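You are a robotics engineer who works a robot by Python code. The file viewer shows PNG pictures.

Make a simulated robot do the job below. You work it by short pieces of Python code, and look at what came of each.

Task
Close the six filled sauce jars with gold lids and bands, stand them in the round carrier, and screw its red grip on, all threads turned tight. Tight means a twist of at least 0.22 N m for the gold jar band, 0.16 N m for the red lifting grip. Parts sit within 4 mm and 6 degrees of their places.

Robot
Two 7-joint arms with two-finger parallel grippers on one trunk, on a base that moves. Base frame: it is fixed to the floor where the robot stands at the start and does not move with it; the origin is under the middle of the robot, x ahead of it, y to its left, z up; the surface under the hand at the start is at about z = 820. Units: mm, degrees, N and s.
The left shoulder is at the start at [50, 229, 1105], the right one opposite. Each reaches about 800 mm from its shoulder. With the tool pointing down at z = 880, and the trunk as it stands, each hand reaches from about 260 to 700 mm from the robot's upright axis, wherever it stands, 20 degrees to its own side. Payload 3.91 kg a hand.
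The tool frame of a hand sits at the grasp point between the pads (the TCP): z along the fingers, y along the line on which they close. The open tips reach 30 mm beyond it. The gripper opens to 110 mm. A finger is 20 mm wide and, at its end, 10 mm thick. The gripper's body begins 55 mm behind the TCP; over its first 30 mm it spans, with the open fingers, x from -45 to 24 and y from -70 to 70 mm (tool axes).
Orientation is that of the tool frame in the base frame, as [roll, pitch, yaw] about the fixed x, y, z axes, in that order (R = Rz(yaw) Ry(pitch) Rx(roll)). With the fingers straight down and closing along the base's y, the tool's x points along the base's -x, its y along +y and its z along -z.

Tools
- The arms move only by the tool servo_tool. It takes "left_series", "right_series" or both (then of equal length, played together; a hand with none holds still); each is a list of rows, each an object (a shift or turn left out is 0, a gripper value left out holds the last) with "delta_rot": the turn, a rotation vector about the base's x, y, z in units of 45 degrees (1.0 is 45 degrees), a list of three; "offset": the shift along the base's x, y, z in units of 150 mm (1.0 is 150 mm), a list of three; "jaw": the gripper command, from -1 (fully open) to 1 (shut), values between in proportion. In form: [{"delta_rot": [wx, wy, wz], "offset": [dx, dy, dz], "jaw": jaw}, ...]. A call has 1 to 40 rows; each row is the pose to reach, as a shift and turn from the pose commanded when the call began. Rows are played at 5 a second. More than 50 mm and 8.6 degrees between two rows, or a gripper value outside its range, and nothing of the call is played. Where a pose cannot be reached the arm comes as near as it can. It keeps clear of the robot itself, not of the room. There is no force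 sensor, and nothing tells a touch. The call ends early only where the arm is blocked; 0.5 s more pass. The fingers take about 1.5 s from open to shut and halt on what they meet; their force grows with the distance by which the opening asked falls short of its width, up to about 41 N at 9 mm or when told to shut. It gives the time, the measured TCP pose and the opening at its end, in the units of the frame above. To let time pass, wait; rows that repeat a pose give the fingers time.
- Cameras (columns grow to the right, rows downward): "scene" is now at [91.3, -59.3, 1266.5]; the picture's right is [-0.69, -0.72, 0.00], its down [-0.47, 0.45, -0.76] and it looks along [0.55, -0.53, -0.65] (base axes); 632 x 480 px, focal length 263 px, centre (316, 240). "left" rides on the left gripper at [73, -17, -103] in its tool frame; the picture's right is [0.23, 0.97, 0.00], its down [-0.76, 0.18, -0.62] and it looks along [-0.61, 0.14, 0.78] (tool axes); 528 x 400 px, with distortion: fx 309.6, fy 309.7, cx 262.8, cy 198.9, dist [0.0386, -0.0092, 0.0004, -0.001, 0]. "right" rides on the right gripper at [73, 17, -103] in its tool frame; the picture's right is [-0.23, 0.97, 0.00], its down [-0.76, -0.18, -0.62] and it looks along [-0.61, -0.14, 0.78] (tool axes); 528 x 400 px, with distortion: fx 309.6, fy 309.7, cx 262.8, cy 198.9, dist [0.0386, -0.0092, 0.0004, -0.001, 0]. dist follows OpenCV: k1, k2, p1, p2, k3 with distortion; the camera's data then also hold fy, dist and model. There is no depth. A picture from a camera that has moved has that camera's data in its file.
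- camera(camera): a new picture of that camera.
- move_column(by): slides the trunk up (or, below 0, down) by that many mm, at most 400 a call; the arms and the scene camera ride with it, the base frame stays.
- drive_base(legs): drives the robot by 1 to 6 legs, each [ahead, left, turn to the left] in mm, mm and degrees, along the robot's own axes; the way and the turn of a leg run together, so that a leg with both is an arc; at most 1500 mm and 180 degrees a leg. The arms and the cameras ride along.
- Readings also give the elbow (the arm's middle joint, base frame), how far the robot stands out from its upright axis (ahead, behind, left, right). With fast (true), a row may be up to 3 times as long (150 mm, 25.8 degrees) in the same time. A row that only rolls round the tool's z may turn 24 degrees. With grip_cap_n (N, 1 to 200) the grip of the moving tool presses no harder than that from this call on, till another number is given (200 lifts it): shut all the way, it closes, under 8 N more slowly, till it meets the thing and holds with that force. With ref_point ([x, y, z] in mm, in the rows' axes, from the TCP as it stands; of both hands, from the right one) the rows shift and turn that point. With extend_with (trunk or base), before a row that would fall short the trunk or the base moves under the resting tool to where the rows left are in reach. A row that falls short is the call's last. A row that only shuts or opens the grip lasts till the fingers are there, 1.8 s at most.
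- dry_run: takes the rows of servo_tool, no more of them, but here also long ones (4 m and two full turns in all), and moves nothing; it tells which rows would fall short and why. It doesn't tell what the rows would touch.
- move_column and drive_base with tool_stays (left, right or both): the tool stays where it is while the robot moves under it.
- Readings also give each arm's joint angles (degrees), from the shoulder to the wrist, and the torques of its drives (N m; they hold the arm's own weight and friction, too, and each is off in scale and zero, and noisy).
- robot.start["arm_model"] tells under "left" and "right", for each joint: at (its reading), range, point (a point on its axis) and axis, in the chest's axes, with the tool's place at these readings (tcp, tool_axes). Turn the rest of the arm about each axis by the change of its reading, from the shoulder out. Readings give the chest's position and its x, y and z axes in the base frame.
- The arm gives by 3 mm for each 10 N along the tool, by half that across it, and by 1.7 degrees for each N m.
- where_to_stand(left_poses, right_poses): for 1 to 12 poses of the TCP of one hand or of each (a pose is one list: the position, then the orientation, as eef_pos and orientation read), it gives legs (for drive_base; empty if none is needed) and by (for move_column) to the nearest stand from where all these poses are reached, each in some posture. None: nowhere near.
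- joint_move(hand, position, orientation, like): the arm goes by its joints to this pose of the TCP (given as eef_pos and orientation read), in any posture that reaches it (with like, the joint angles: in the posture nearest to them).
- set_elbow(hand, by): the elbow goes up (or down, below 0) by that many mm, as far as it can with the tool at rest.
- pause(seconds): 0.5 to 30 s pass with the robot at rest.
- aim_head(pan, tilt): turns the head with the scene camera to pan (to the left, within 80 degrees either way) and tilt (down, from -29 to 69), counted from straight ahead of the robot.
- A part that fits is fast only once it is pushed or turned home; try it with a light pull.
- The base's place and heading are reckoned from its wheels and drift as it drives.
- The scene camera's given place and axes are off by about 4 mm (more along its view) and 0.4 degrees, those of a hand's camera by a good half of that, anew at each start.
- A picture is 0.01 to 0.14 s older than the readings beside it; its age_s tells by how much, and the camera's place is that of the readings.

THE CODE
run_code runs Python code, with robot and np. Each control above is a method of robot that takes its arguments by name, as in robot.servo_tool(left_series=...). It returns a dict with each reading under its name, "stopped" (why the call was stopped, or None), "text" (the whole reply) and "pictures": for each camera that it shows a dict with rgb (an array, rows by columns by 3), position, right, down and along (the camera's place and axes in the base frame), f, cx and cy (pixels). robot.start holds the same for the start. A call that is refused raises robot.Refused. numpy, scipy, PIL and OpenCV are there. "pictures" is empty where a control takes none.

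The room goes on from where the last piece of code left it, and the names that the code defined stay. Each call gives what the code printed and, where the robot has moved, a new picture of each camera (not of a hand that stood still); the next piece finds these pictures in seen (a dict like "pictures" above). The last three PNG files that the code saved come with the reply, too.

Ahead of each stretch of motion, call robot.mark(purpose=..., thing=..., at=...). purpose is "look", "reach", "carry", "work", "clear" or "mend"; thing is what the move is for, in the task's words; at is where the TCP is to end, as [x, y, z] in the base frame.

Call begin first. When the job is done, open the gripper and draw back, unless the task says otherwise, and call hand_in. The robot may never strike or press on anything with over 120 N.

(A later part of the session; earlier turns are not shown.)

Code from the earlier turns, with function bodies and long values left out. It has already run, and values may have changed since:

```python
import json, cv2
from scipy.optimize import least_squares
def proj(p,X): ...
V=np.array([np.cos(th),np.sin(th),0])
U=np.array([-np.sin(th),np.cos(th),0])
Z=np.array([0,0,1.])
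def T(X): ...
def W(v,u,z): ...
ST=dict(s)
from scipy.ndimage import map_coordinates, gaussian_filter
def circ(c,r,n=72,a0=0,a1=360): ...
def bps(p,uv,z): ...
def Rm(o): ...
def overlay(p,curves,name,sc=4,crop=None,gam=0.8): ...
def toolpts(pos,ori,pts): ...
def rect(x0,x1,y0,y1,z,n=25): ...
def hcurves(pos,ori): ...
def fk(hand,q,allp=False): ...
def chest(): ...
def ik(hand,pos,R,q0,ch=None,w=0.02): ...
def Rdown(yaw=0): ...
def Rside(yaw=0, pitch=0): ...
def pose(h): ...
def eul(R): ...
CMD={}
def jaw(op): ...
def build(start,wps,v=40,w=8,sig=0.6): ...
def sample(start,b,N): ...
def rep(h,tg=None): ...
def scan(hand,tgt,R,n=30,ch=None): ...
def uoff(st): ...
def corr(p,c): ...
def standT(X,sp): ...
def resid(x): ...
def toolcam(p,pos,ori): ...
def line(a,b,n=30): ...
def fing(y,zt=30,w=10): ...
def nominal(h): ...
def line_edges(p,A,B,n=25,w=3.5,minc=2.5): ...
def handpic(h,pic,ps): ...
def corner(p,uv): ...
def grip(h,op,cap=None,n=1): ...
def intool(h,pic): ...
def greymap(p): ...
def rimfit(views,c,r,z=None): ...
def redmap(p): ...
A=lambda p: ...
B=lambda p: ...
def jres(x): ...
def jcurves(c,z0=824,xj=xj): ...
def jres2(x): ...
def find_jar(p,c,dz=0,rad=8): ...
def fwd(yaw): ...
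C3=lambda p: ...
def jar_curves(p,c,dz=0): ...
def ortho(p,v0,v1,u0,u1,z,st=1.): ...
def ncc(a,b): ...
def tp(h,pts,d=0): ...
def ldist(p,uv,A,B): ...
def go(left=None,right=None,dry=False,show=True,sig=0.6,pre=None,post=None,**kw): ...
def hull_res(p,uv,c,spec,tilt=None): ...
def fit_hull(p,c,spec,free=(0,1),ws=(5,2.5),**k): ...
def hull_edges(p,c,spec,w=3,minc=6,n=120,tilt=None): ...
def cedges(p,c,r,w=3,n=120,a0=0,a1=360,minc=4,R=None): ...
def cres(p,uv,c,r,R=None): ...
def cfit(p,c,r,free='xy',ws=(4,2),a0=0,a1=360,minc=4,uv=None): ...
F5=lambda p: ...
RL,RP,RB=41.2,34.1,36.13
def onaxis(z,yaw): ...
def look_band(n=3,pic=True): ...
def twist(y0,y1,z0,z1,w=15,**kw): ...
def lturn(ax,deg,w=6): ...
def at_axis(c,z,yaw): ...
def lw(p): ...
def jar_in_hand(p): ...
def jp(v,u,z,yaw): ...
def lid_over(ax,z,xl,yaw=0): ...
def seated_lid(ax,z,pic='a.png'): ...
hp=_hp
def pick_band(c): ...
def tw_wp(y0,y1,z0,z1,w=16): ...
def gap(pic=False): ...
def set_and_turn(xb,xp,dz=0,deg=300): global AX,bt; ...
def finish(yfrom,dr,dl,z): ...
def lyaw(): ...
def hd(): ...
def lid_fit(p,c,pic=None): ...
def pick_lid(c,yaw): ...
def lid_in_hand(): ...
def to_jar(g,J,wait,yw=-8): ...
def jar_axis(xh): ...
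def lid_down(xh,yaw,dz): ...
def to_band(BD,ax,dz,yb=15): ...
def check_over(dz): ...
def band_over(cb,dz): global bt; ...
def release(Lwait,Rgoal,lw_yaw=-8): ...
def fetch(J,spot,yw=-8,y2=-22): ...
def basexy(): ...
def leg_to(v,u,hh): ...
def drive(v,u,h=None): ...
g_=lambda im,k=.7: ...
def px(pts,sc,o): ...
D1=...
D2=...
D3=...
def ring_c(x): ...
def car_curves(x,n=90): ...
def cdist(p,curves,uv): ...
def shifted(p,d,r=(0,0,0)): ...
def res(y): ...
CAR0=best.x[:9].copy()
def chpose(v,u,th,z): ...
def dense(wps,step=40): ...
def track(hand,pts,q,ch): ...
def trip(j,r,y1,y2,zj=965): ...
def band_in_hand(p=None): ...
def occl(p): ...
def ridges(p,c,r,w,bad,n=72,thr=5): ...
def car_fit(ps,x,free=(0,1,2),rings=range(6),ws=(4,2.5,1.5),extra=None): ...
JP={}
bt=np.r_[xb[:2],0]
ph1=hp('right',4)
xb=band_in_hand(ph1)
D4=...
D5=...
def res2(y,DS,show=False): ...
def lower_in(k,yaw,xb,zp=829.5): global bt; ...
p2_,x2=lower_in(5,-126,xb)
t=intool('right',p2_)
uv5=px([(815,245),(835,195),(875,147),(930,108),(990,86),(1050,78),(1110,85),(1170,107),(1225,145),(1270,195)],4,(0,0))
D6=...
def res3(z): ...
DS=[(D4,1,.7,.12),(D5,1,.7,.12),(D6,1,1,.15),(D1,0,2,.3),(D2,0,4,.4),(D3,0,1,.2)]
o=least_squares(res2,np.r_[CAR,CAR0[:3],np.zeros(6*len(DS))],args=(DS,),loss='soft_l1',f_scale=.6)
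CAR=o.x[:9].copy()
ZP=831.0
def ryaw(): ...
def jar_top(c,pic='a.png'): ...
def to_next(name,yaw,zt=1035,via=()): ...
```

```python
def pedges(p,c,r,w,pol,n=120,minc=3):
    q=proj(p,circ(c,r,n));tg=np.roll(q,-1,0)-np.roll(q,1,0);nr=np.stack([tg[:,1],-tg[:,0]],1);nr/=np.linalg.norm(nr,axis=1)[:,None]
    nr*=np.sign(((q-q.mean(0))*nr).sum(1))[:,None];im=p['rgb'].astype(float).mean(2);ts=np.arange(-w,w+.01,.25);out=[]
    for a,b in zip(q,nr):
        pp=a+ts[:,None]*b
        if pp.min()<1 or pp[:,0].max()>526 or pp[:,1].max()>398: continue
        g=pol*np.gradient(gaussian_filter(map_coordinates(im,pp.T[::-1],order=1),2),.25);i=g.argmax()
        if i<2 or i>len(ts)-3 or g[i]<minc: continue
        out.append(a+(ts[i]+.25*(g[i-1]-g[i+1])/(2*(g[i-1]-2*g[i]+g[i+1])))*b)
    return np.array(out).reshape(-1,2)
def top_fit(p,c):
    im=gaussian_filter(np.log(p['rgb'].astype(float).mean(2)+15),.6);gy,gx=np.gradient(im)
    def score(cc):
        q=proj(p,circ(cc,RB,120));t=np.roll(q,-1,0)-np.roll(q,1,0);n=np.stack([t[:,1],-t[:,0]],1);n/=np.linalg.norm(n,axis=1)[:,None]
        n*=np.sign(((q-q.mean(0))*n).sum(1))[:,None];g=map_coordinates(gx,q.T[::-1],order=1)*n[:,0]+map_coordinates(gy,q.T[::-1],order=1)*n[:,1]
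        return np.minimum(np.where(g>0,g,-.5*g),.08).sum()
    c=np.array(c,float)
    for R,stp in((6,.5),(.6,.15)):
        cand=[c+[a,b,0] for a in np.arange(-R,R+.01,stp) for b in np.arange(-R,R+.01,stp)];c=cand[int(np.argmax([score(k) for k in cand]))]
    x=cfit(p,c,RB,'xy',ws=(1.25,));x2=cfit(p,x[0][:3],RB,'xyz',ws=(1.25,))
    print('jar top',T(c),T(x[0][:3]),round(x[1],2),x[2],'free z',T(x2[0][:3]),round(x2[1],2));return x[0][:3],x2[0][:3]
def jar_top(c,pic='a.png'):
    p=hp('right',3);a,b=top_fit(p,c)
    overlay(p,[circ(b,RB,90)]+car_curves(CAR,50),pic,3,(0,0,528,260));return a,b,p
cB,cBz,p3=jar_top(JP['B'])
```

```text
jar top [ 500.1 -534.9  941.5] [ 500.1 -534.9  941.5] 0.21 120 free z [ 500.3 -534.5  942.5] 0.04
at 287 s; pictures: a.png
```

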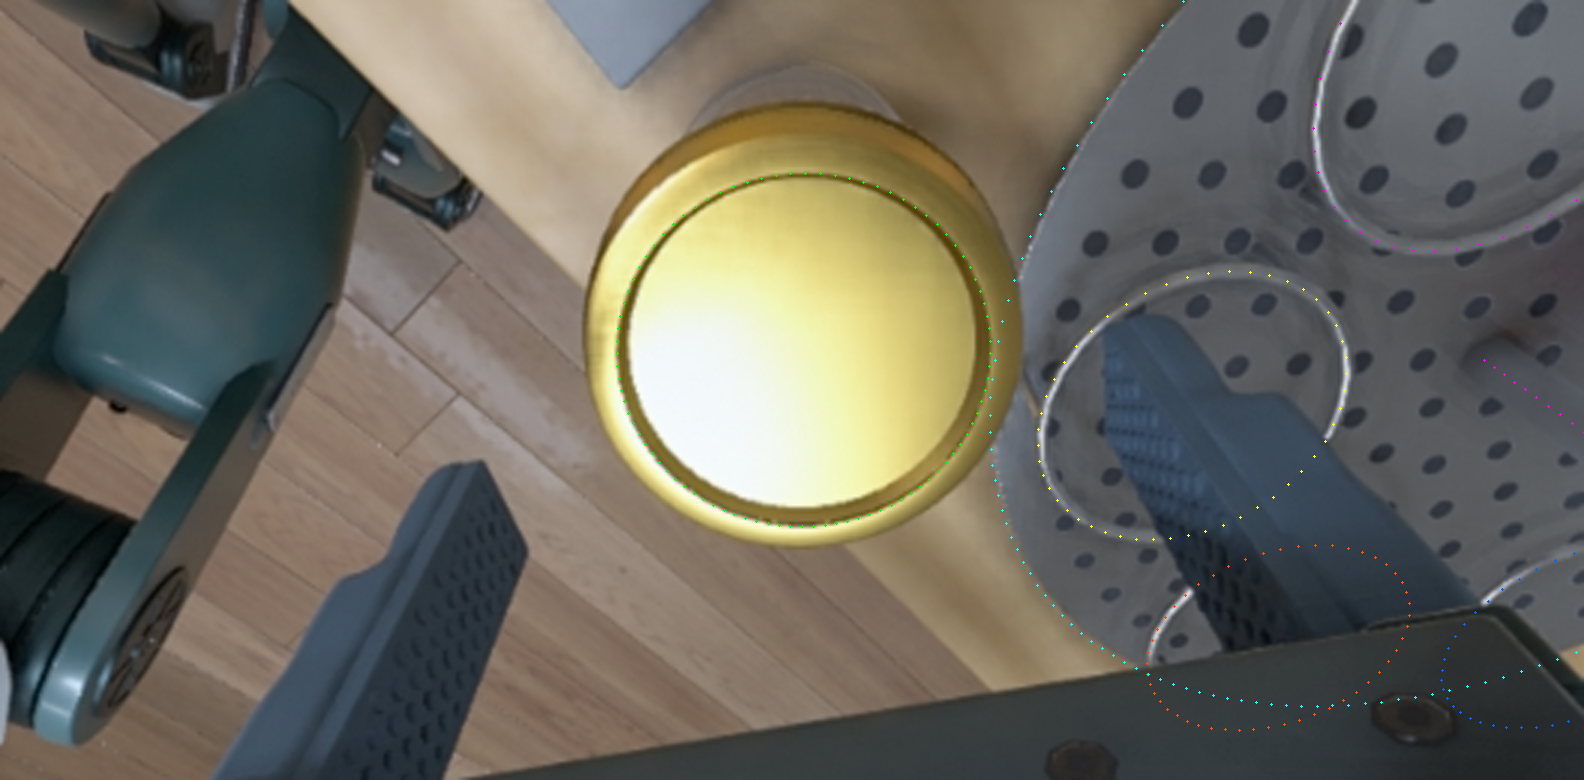

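```python
def take(c):
    g=np.r_[c[:2],c[2]+14.0]
    go(right=[dict(p=g+Z*22,v=20),dict(p=g,v=12)],post={'right':0},grip_cap_n=20)
    x=band_in_hand();assert 85<ST['right_opening']<90 and np.abs(x[:2]).max()<4 and 11<x[2]<17
    return x
def carry(k,yaw,xb,via,zt=1020):
    global bt
    bt=np.r_[xb[:2],0];r=ring_c(CAR)[k];p0=CMD['right'][0];y0=ryaw()
    pts=[W(*q,zt) for q in via]+[at_axis(r,zt,yaw)];first=p0+Z*(zt-8-p0[2])+(pts[0]-p0)*[1,1,0]/np.linalg.norm((pts[0]-p0)[:2])*6
    L=np.cumsum([np.linalg.norm(b-a) for a,b in zip([first]+pts[:-1],pts)])
    wr=[dict(p=p0+Z*14,v=11),dict(p=first,v=24)]
    for q,l in zip(pts[:-1],L[:-1]): wr.append(dict(p=q,R=Rdown(y0+(yaw-y0)*l/L[-1]),v=36))
    q0=wr[-1]['p'];e=pts[-1];dn=np.linalg.norm(e-q0);wr+=[dict(p=e+(q0-e)*min(.5,30/dn),R=Rdown(yaw),v=36),dict(p=e,v=20)]
    go(right=wr,dry=True)
    robot.mark(purpose='carry',thing='closed sauce jar',at=at_axis(r,967,yaw).tolist())
    go(right=wr);p=hp('right',4);x=band_in_hand(p)
    overlay(p,car_curves(CAR,50),'a.png',3,(0,0,528,290));return p,x
xb=take(cBz)
p4,xb=carry(4,-120,xb,[(528,-640),(545,-755)])
```

```text
rows 6 t 289.5 stopped None
right [ 498.6 -531.9  957.3] err [-1.7  2.6  0.8] rot [-0.4 -0.1 -0. ] open 87.3 q [106.6, 96.3, -95.0, 136.8, -83.2, 99.3, 0.1] elbow [ 357.  -792.7 1096.3] tq [3.95, -2.95, 4.25, -1.0, -0.15, 0.03, 0.17]
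band in hand [-0.2   0.01 14.89 36.13  0.36  0.28] 0.05 119
15 every row is in reach
rows 15 t 293.0 stopped None
right [ 627.9 -813.4 1019.5] err [-1.5 -1.4 -0.5] rot [-0.1 -0.1  0.1] open 87.2 q [76.6, 99.1, -58.8, 76.1, -92.4, 107.7, -59.1] elbow [ 342.3 -798.9 1117.4] tq [5.0, 4.26, 6.94, 0.36, -0.05, -0.08, 0.17]
band in hand [-0.11  0.03 14.75 36.13  0.32  0.36] 0.06 119
at 293 s; pictures: scene, right, left, a.png
```

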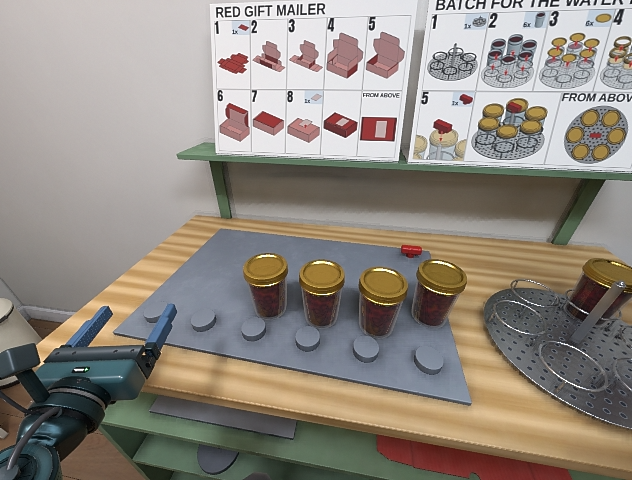

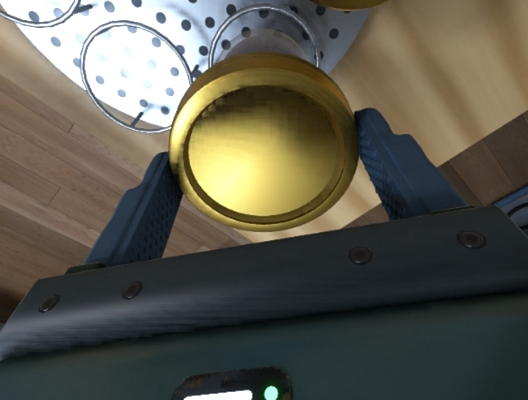

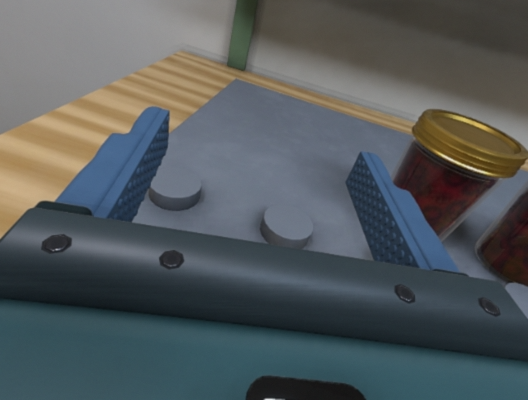

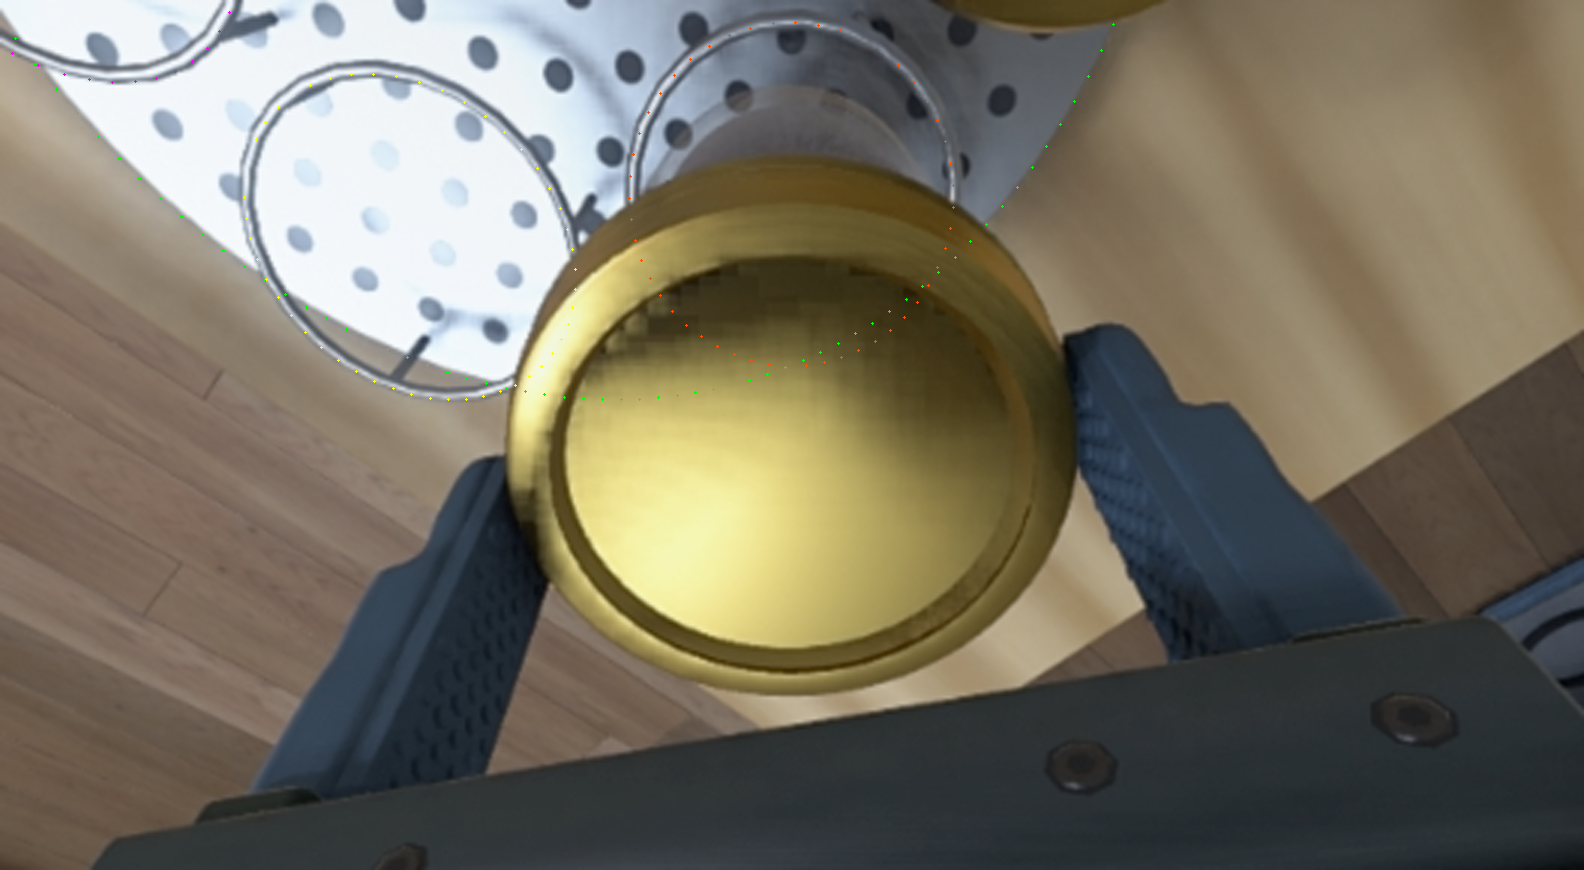

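```python
def ring_off(p,xb,pic='b.png'):
    t=intool('right',p);c=np.r_[xb[:2],xb[2]+122-32];bad=occl(t)&False
    rgb=t['rgb'].astype(float);bad=cv2.dilate(((rgb[...,0]-rgb[...,2])/(rgb[...,0]+rgb[...,2]+1)>0.3).astype(np.uint8),np.ones((3,3)))>0
    overlay(t,[circ(c,43.4,90)],pic,6,(180,0,360,90))
p5,x2=lower_in(4,-120,xb,ZP);ring_off(p5,x2)
```

```text
rows 8 t 294.8 stopped None
right [ 627.1 -812.6  969.3] err [-2.2 -0.6  2.2] rot [-0.1 -0.2  0.1] open 87.2 q [72.8, 102.0, -67.0, 79.1, -87.8, 96.4, -58.4] elbow [ 327.2 -800.7 1122.9] tq [3.67, 4.64, 6.54, -0.71, -0.21, 0.23, 0.19]
band in hand [-0.08  0.06 14.69 36.13  0.37  0.33] 0.05 119
at 295 s; pictures: scene, right, left, b.png
```

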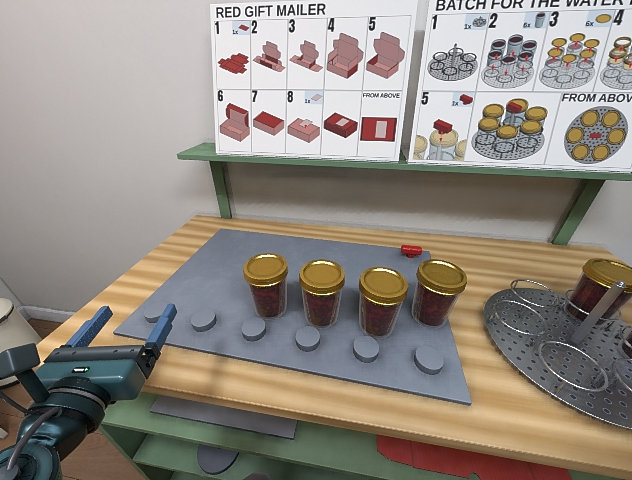

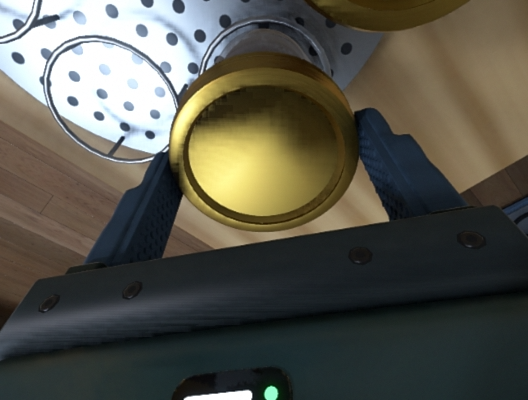

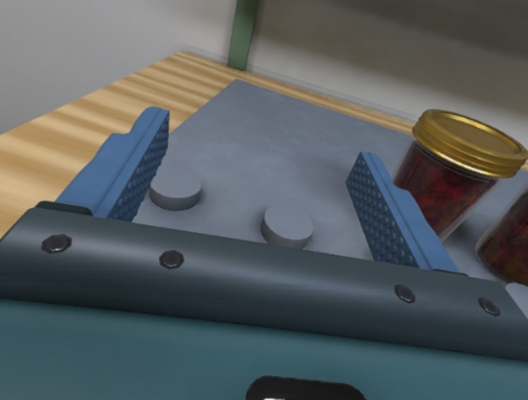

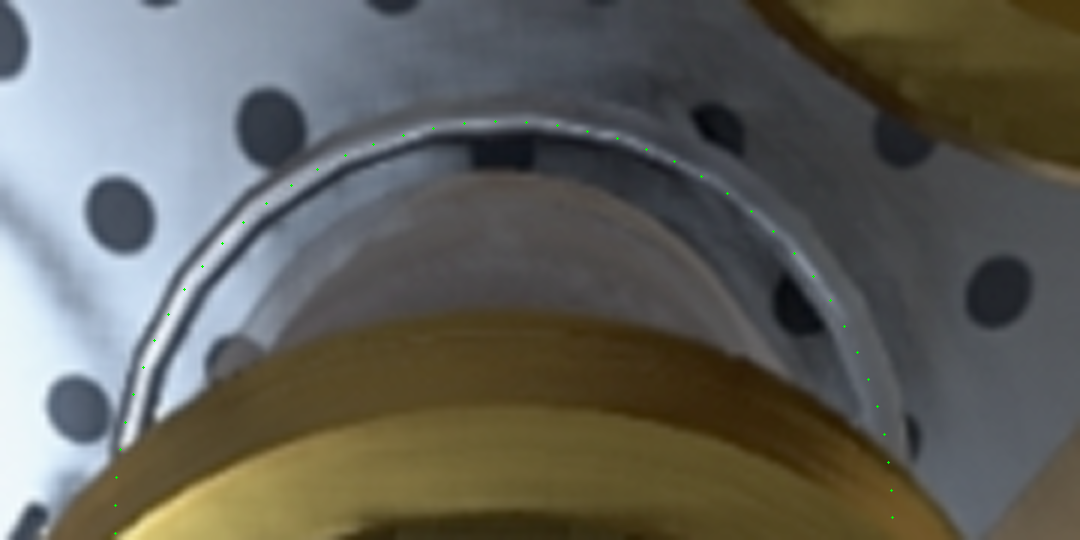

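```python
cA,cAz,p3=to_next('A',-95)
```

```text
16 every row is in reach
rows 16 t 298.8 stopped None
right [ 650.7 -437.9 1016.7] err [-2.  -0.4 -0.8] rot [-0.1  0.  -0. ] open 100.3 q [90.1, 61.4, -71.1, 98.7, -87.0, 108.9, -23.2] elbow [ 498.1 -675.3 1110.6] tq [10.76, 0.14, 5.88, -0.28, -0.19, -0.09, 0.2]
jar top [ 654.  -440.4  951. ] [ 653.8 -440.1  951. ] 0.15 120 free z [ 653.8 -439.7  952.1] 0.08
at 299 s; pictures: scene, right, a.png
```

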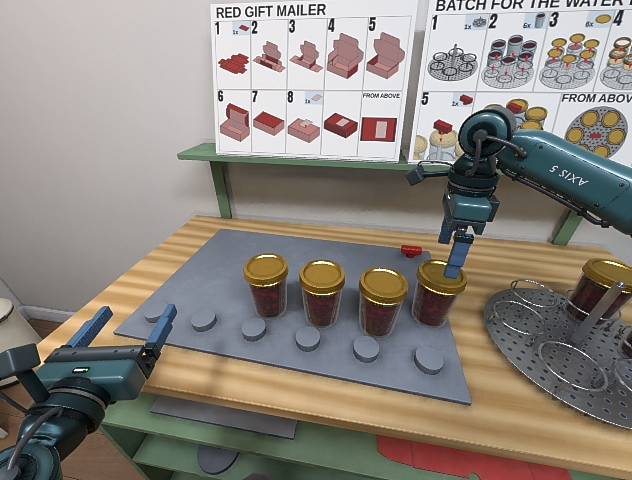

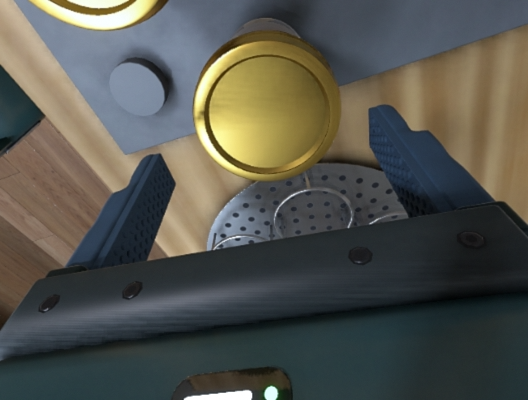

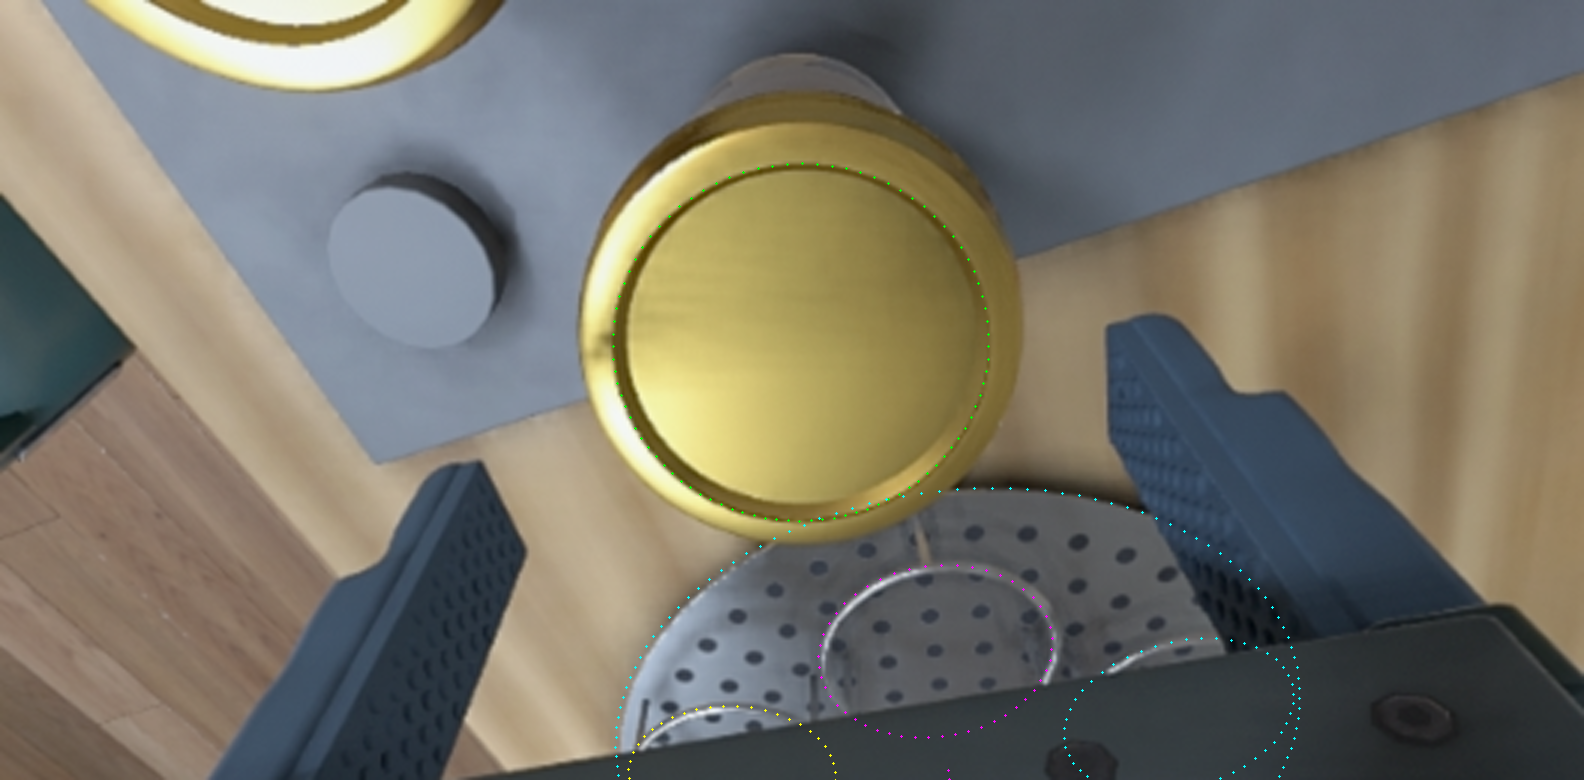

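```python
xb=take(cAz)
p4,xb=carry(3,-75,xb,[(558,-635)])
```

```text
rows 6 t 301.1 stopped None
right [ 653.2 -438.8  965.8] err [-0.6  1.  -0.3] rot [-0.  -0.1 -0. ] open 87.0 q [84.3, 63.5, -72.8, 101.0, -90.3, 102.3, -24.0] elbow [ 491.7 -685.6 1091.4] tq [10.93, -0.05, 6.25, -0.12, -0.12, 0.12, 0.17]
band in hand [ 0.05 -0.07 14.95 36.13  0.27 -0.47] 0.09 120
15 every row is in reach
rows 15 t 304.6 stopped None
right [ 544.3 -750.2 1019.5] err [-1.8 -0.5 -0.5] rot [-0.2 -0.2 -0.2] open 87.0 q [74.9, 115.5, -61.8, 104.9, -80.1, 102.0, -88.8] elbow [ 256.4 -811.1 1144.2] tq [2.39, 4.06, 7.53, -1.4, -0.15, -0.02, 0.26]
band in hand [ 0.4   0.06 14.68 36.13 -0.12  1.24] 0.1 115
at 305 s; pictures: scene, right, left, a.png
```

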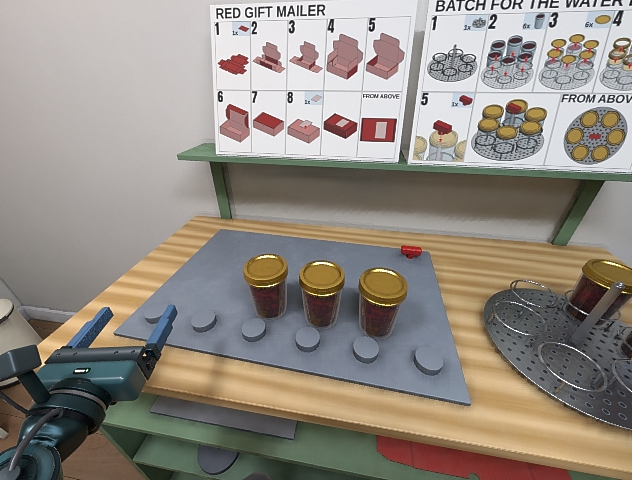

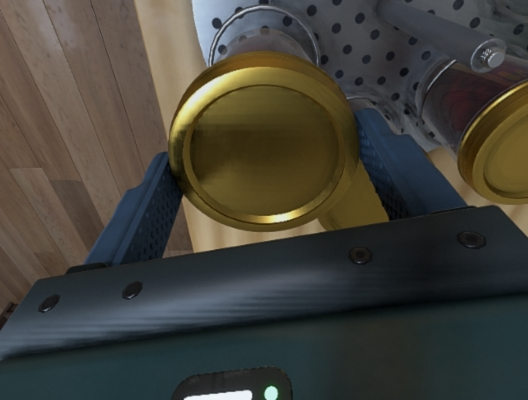

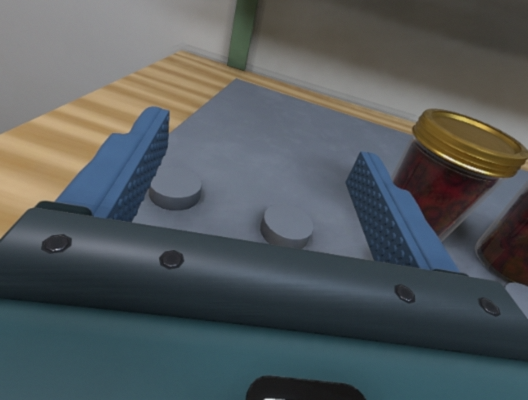

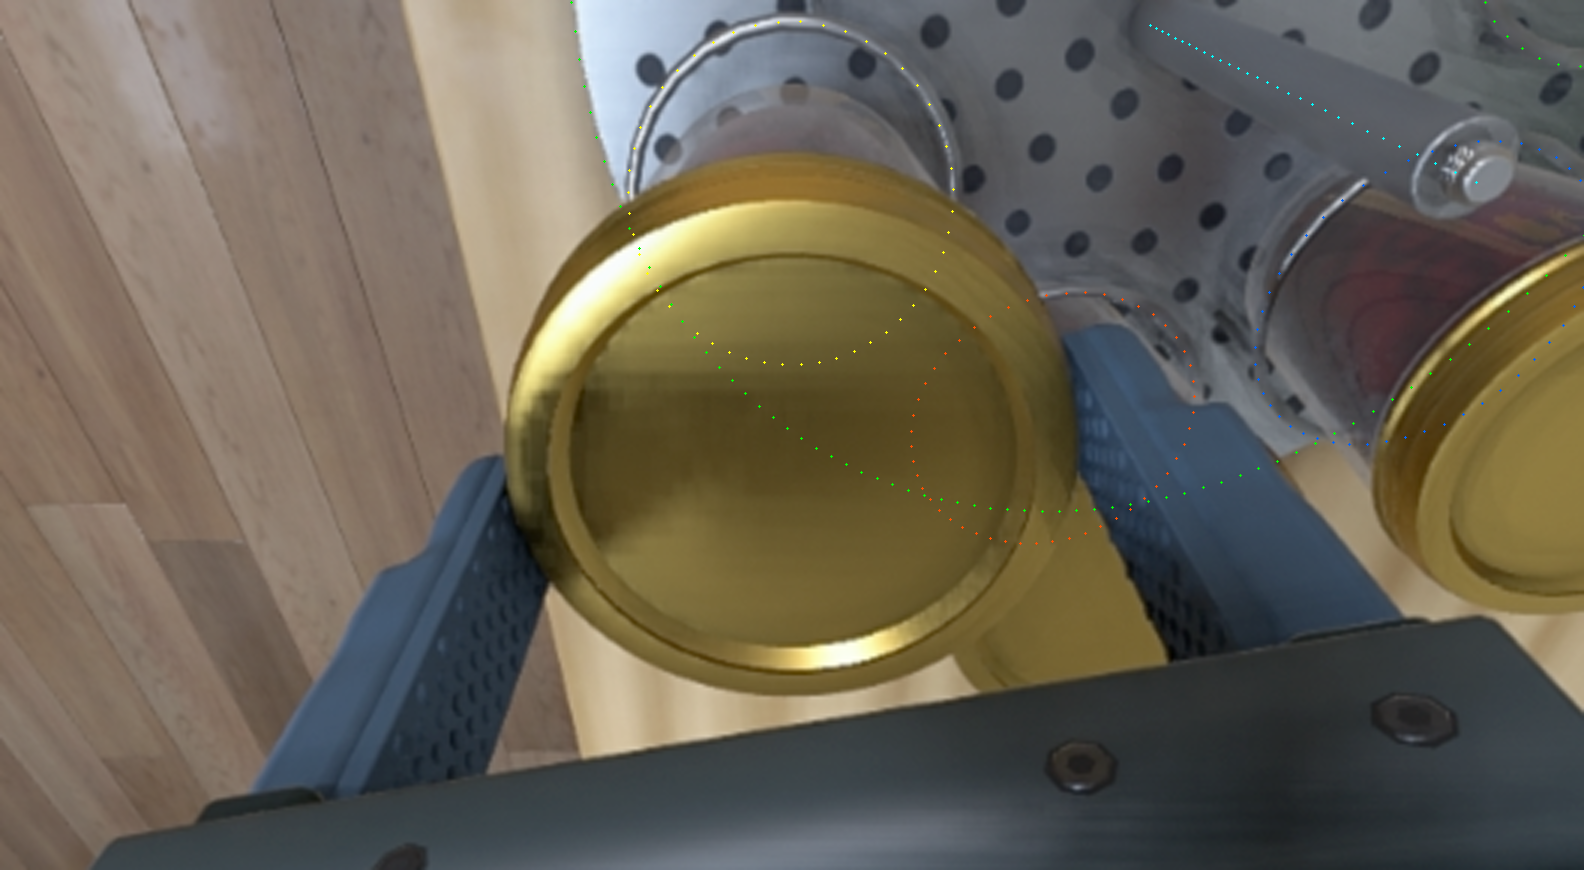

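```python
PR={'a':ph1,'b':p2_,'c':p4}
xb[0]=0.15
p5,x2=lower_in(3,-75,xb,ZP);ring_off(p5,x2);PR['d']=p5
```

```text
rows 8 t 306.2 stopped None
right [ 544.7 -749.9  968.2] err [-1.3 -0.   1.2] rot [-0.2 -0.3 -0.2] open 87.0 q [73.5, 117.2, -70.9, 107.6, -81.8, 91.7, -89.0] elbow [ 249.8 -812.  1145.4] tq [0.88, 2.69, 6.07, -0.62, 0.03, -0.04, 0.28]
band in hand [ 0.38  0.01 14.74 36.13 -0.15  1.16] 0.09 116
at 306 s; pictures: scene, right, left, b.png
```

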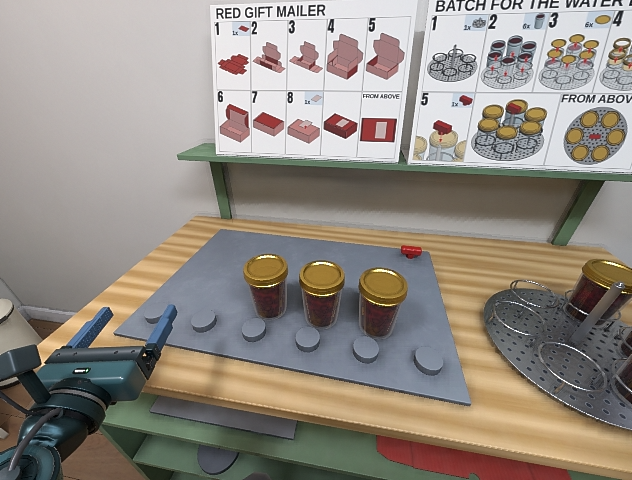

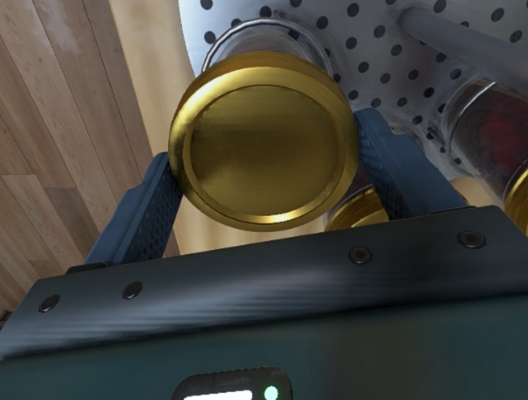

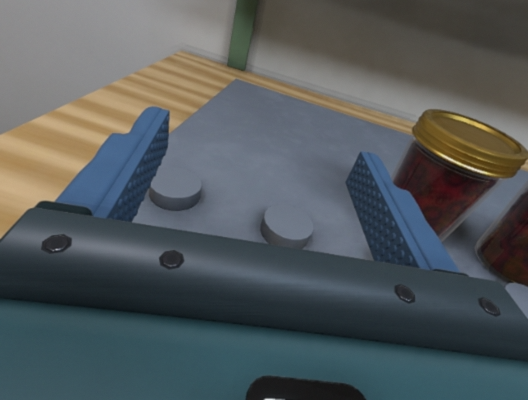

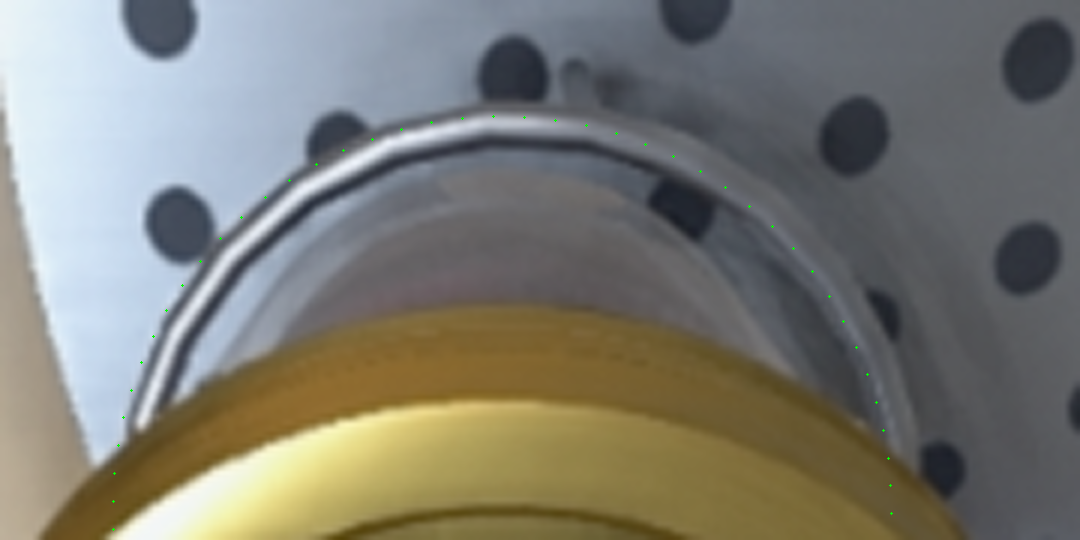

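```python
for k in 'CDE': JP[k]=JP[k]+W(.5,-2,1)
cC,cCz,p3=to_next('C',-75,zt=1028)
```

```text
17 every row is in reach
rows 17 t 310.4 stopped None
right [ 601.6 -327.2 1017.3] err [-2.4  1.6 -1.2] rot [-0.2 -0.3  0.1] open 100.1 q [96.0, 47.2, -78.1, 102.2, -82.7, 105.1, -24.8] elbow [ 533.7 -609.7 1127.2] tq [12.12, -0.03, 5.71, -0.75, -0.16, -0.05, 0.2]
jar top [ 605.4 -328.9  952. ] [ 605.5 -329.   952. ] 0.13 120 free z [ 605.6 -329.1  952.3] 0.09
at 310 s; pictures: scene, right, a.png
```

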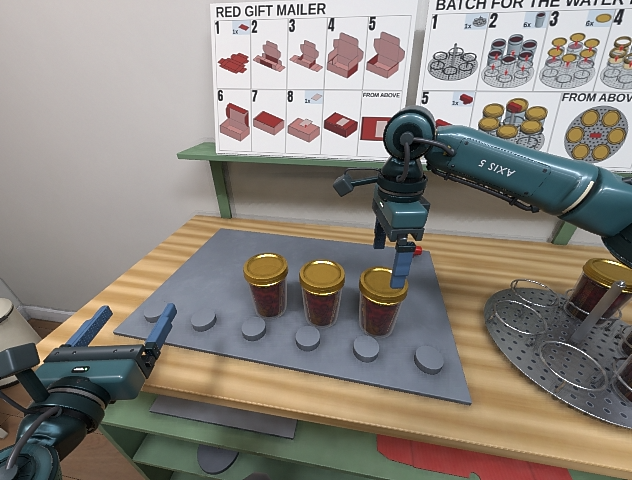

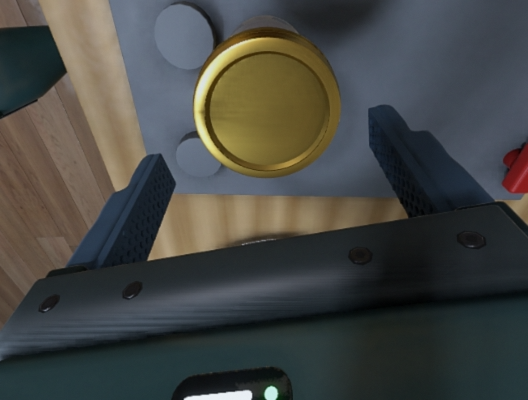

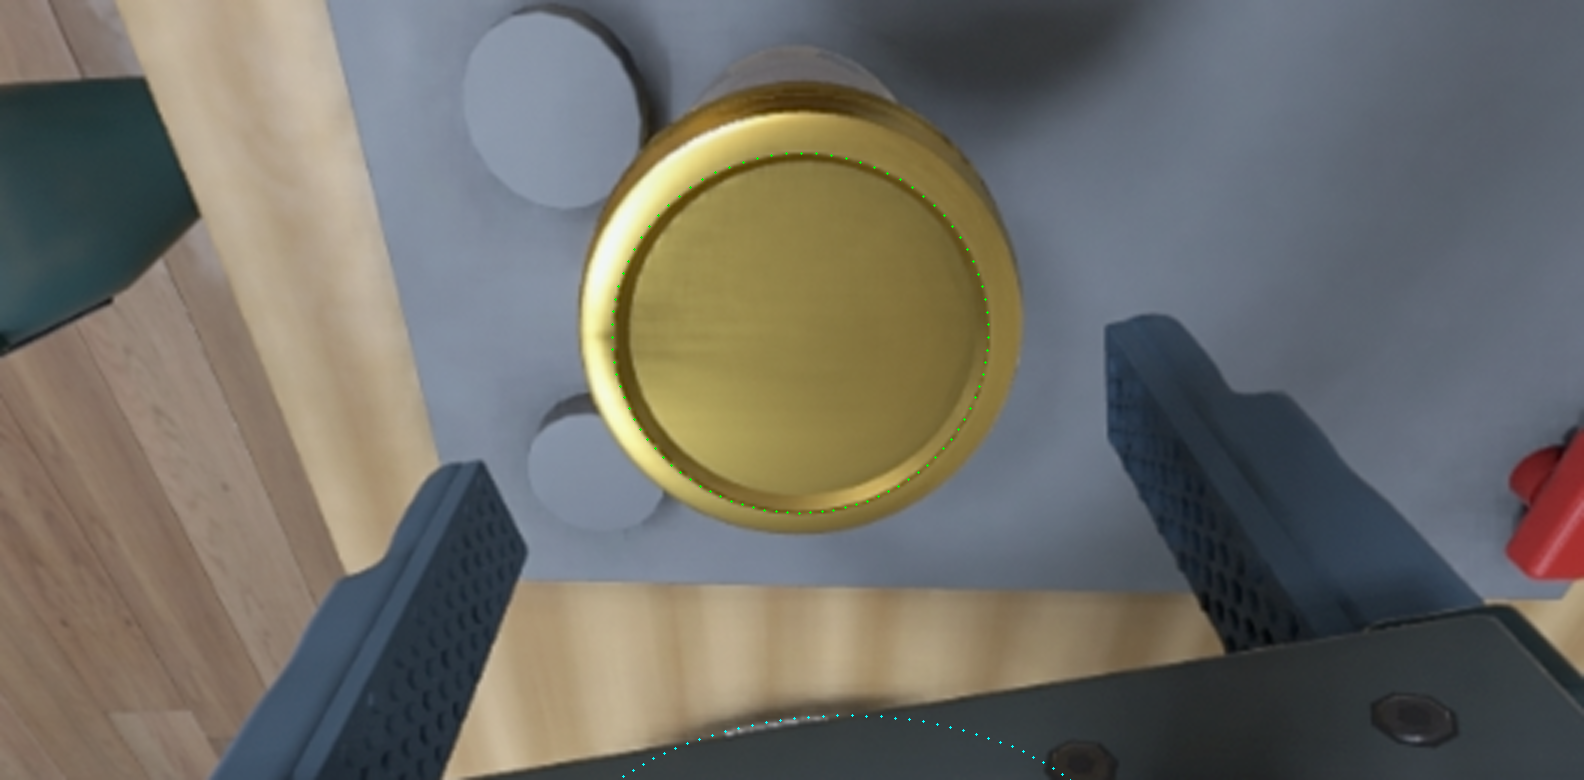

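```python
PG={'c':p3}
xb=take(cCz)
p4,xb=carry(0,-75,xb,[(700,-560)]);PR['e']=p4
```

```text
rows 6 t 313.0 stopped None
right [ 603.6 -328.7  965.5] err [-2.1  0.3 -0.8] rot [-0.1 -0.3  0.1] open 87.2 q [90.5, 48.9, -81.2, 104.7, -87.7, 98.8, -25.2] elbow [ 531.4 -614.8 1110.6] tq [12.51, -0.29, 5.67, -0.48, -0.21, -0.02, 0.24]
band in hand [ 0.13  0.05 14.58 36.13  0.32  0.09] 0.05 117
16 every row is in reach
rows 16 t 316.8 stopped None
right [ 735.6 -668.8 1021.5] err [-1.9 -0.7  1.5] rot [-0.1 -0.3  0.1] open 87.2 q [99.1, 73.9, -80.2, 66.9, -95.3, 107.7, -88.8] elbow [ 454.9 -733.4 1117.6] tq [11.59, -2.93, 7.23, 0.9, -0.15, 0.03, 0.3]
band in hand [ 0.05  0.08 15.24 36.13 -0.19  0.79] 0.1 118
at 317 s; pictures: scene, right, a.png
```

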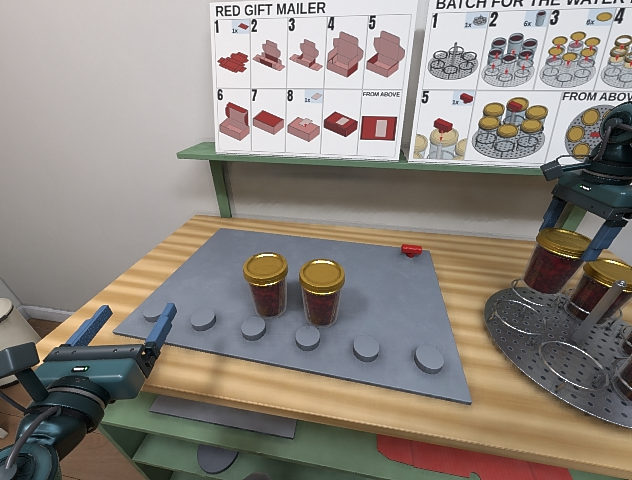

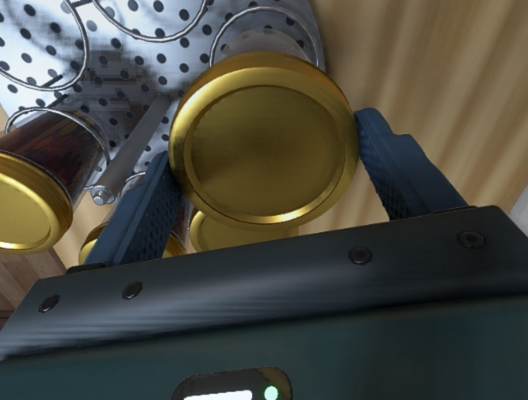

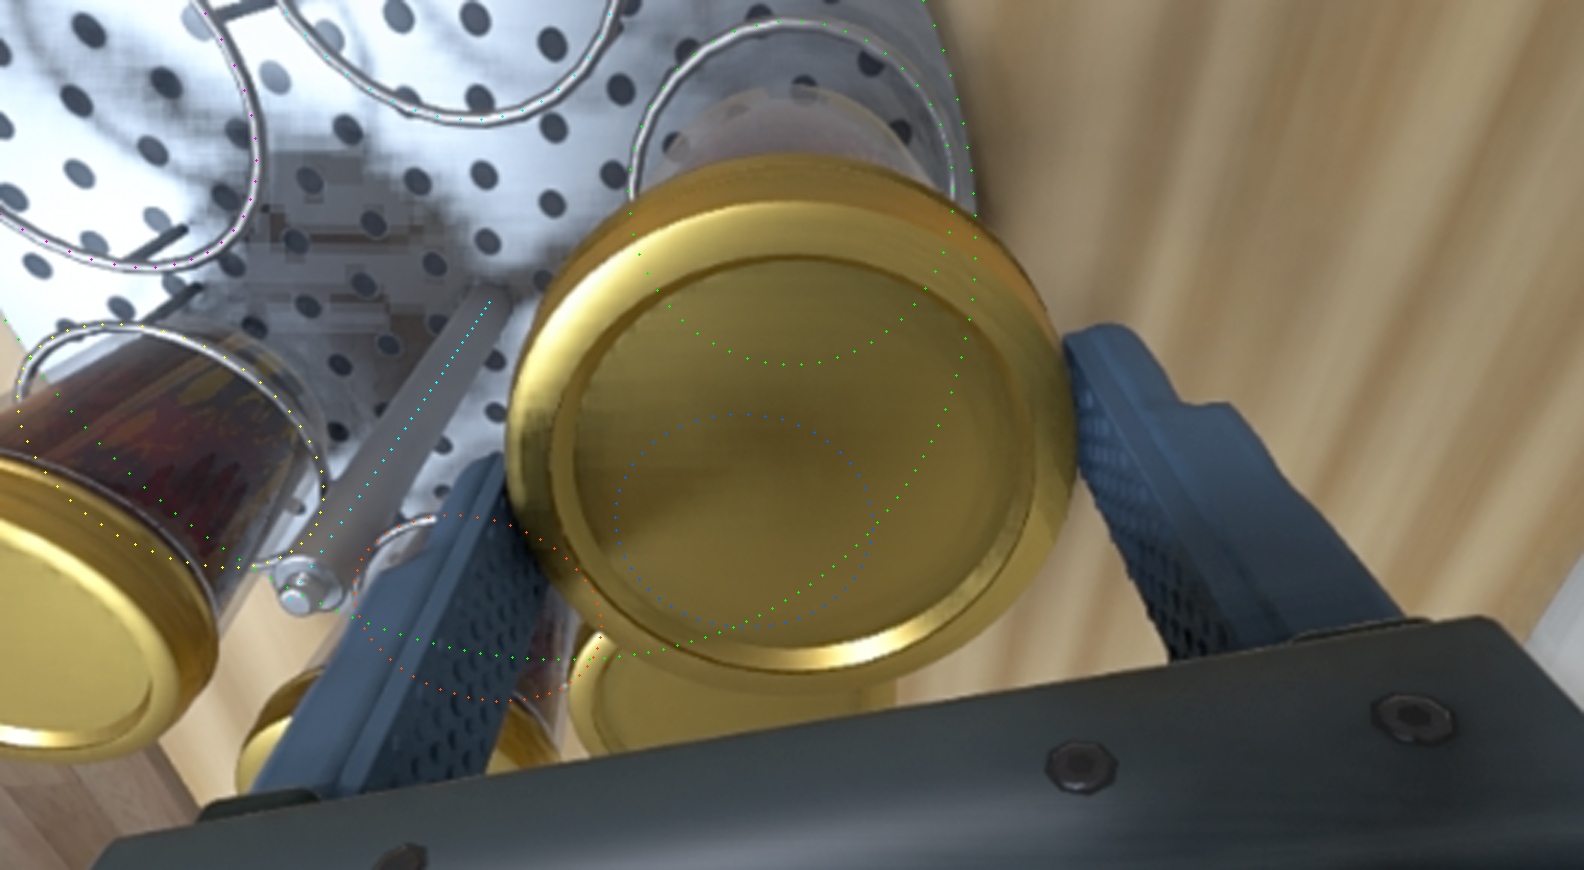

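```python
xb[2]=14.6
p5,x2=lower_in(0,-75,xb,ZP);ring_off(p5,x2);PR['f']=p5
```

```text
rows 8 t 318.6 stopped None
right [ 735.5 -667.1  968.1] err [-1.9  0.9  1.2] rot [-0.4 -0.3  0.2] open 87.2 q [92.2, 76.4, -81.5, 70.1, -93.3, 99.7, -87.6] elbow [ 447.5 -736.8 1108. ] tq [10.35, -1.11, 6.47, -0.02, -0.25, 0.11, 0.16]
band in hand [ 0.24  0.08 14.67 36.13  0.66  1.25] 0.13 118
at 319 s; pictures: scene, right, b.png
```

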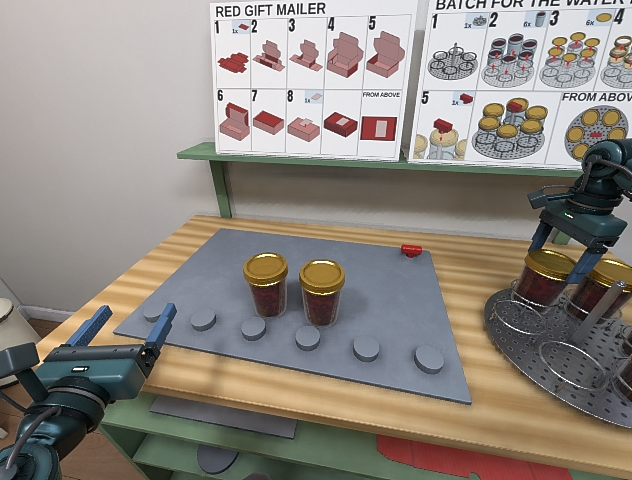

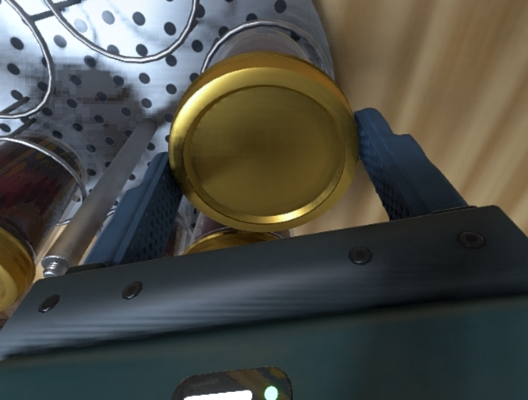

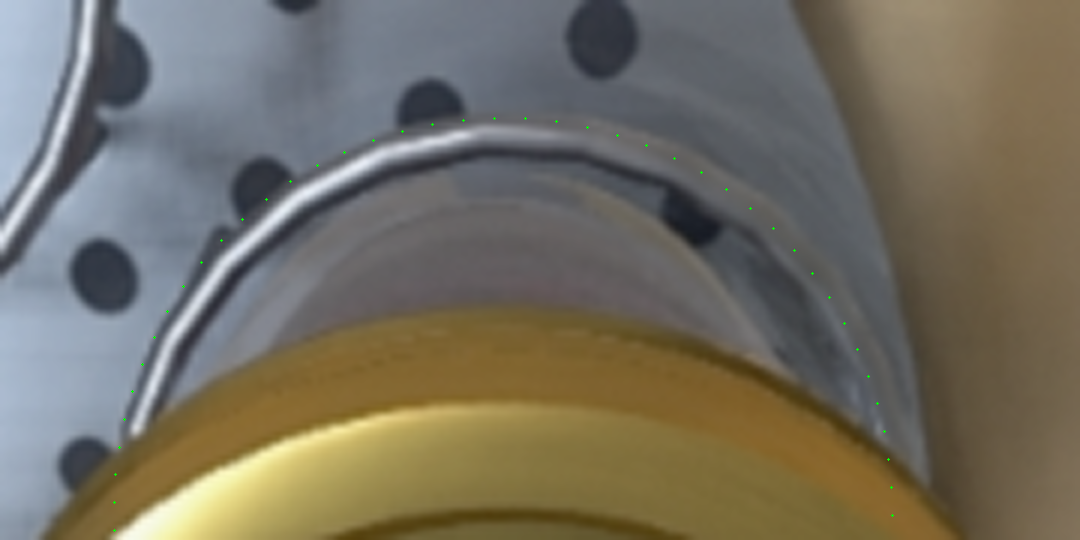

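```python
for k in 'DE': JP[k]=JP[k]+W(1,0,0)
cD,cDz,p3=to_next('D',-72,zt=1026);PG['d']=p3
```

```text
18 every row is in reach
rows 18 t 323.4 stopped None
right [ 603.9 -216.4 1018.9] err [-1.6 -0.4  0.4] rot [-0.2 -0.2 -0.1] open 100.3 q [98.7, 27.5, -83.1, 85.8, -83.2, 101.5, -24.6] elbow [ 549.6 -504.  1145.2] tq [13.98, 0.09, 5.63, -1.33, -0.19, -0.06, 0.14]
jar top [ 606.4 -213.4  952. ] [ 606.1 -213.3  952. ] 0.15 120 free z [ 606.  -212.9  953. ] 0.03
at 323 s; pictures: scene, right, a.png
```

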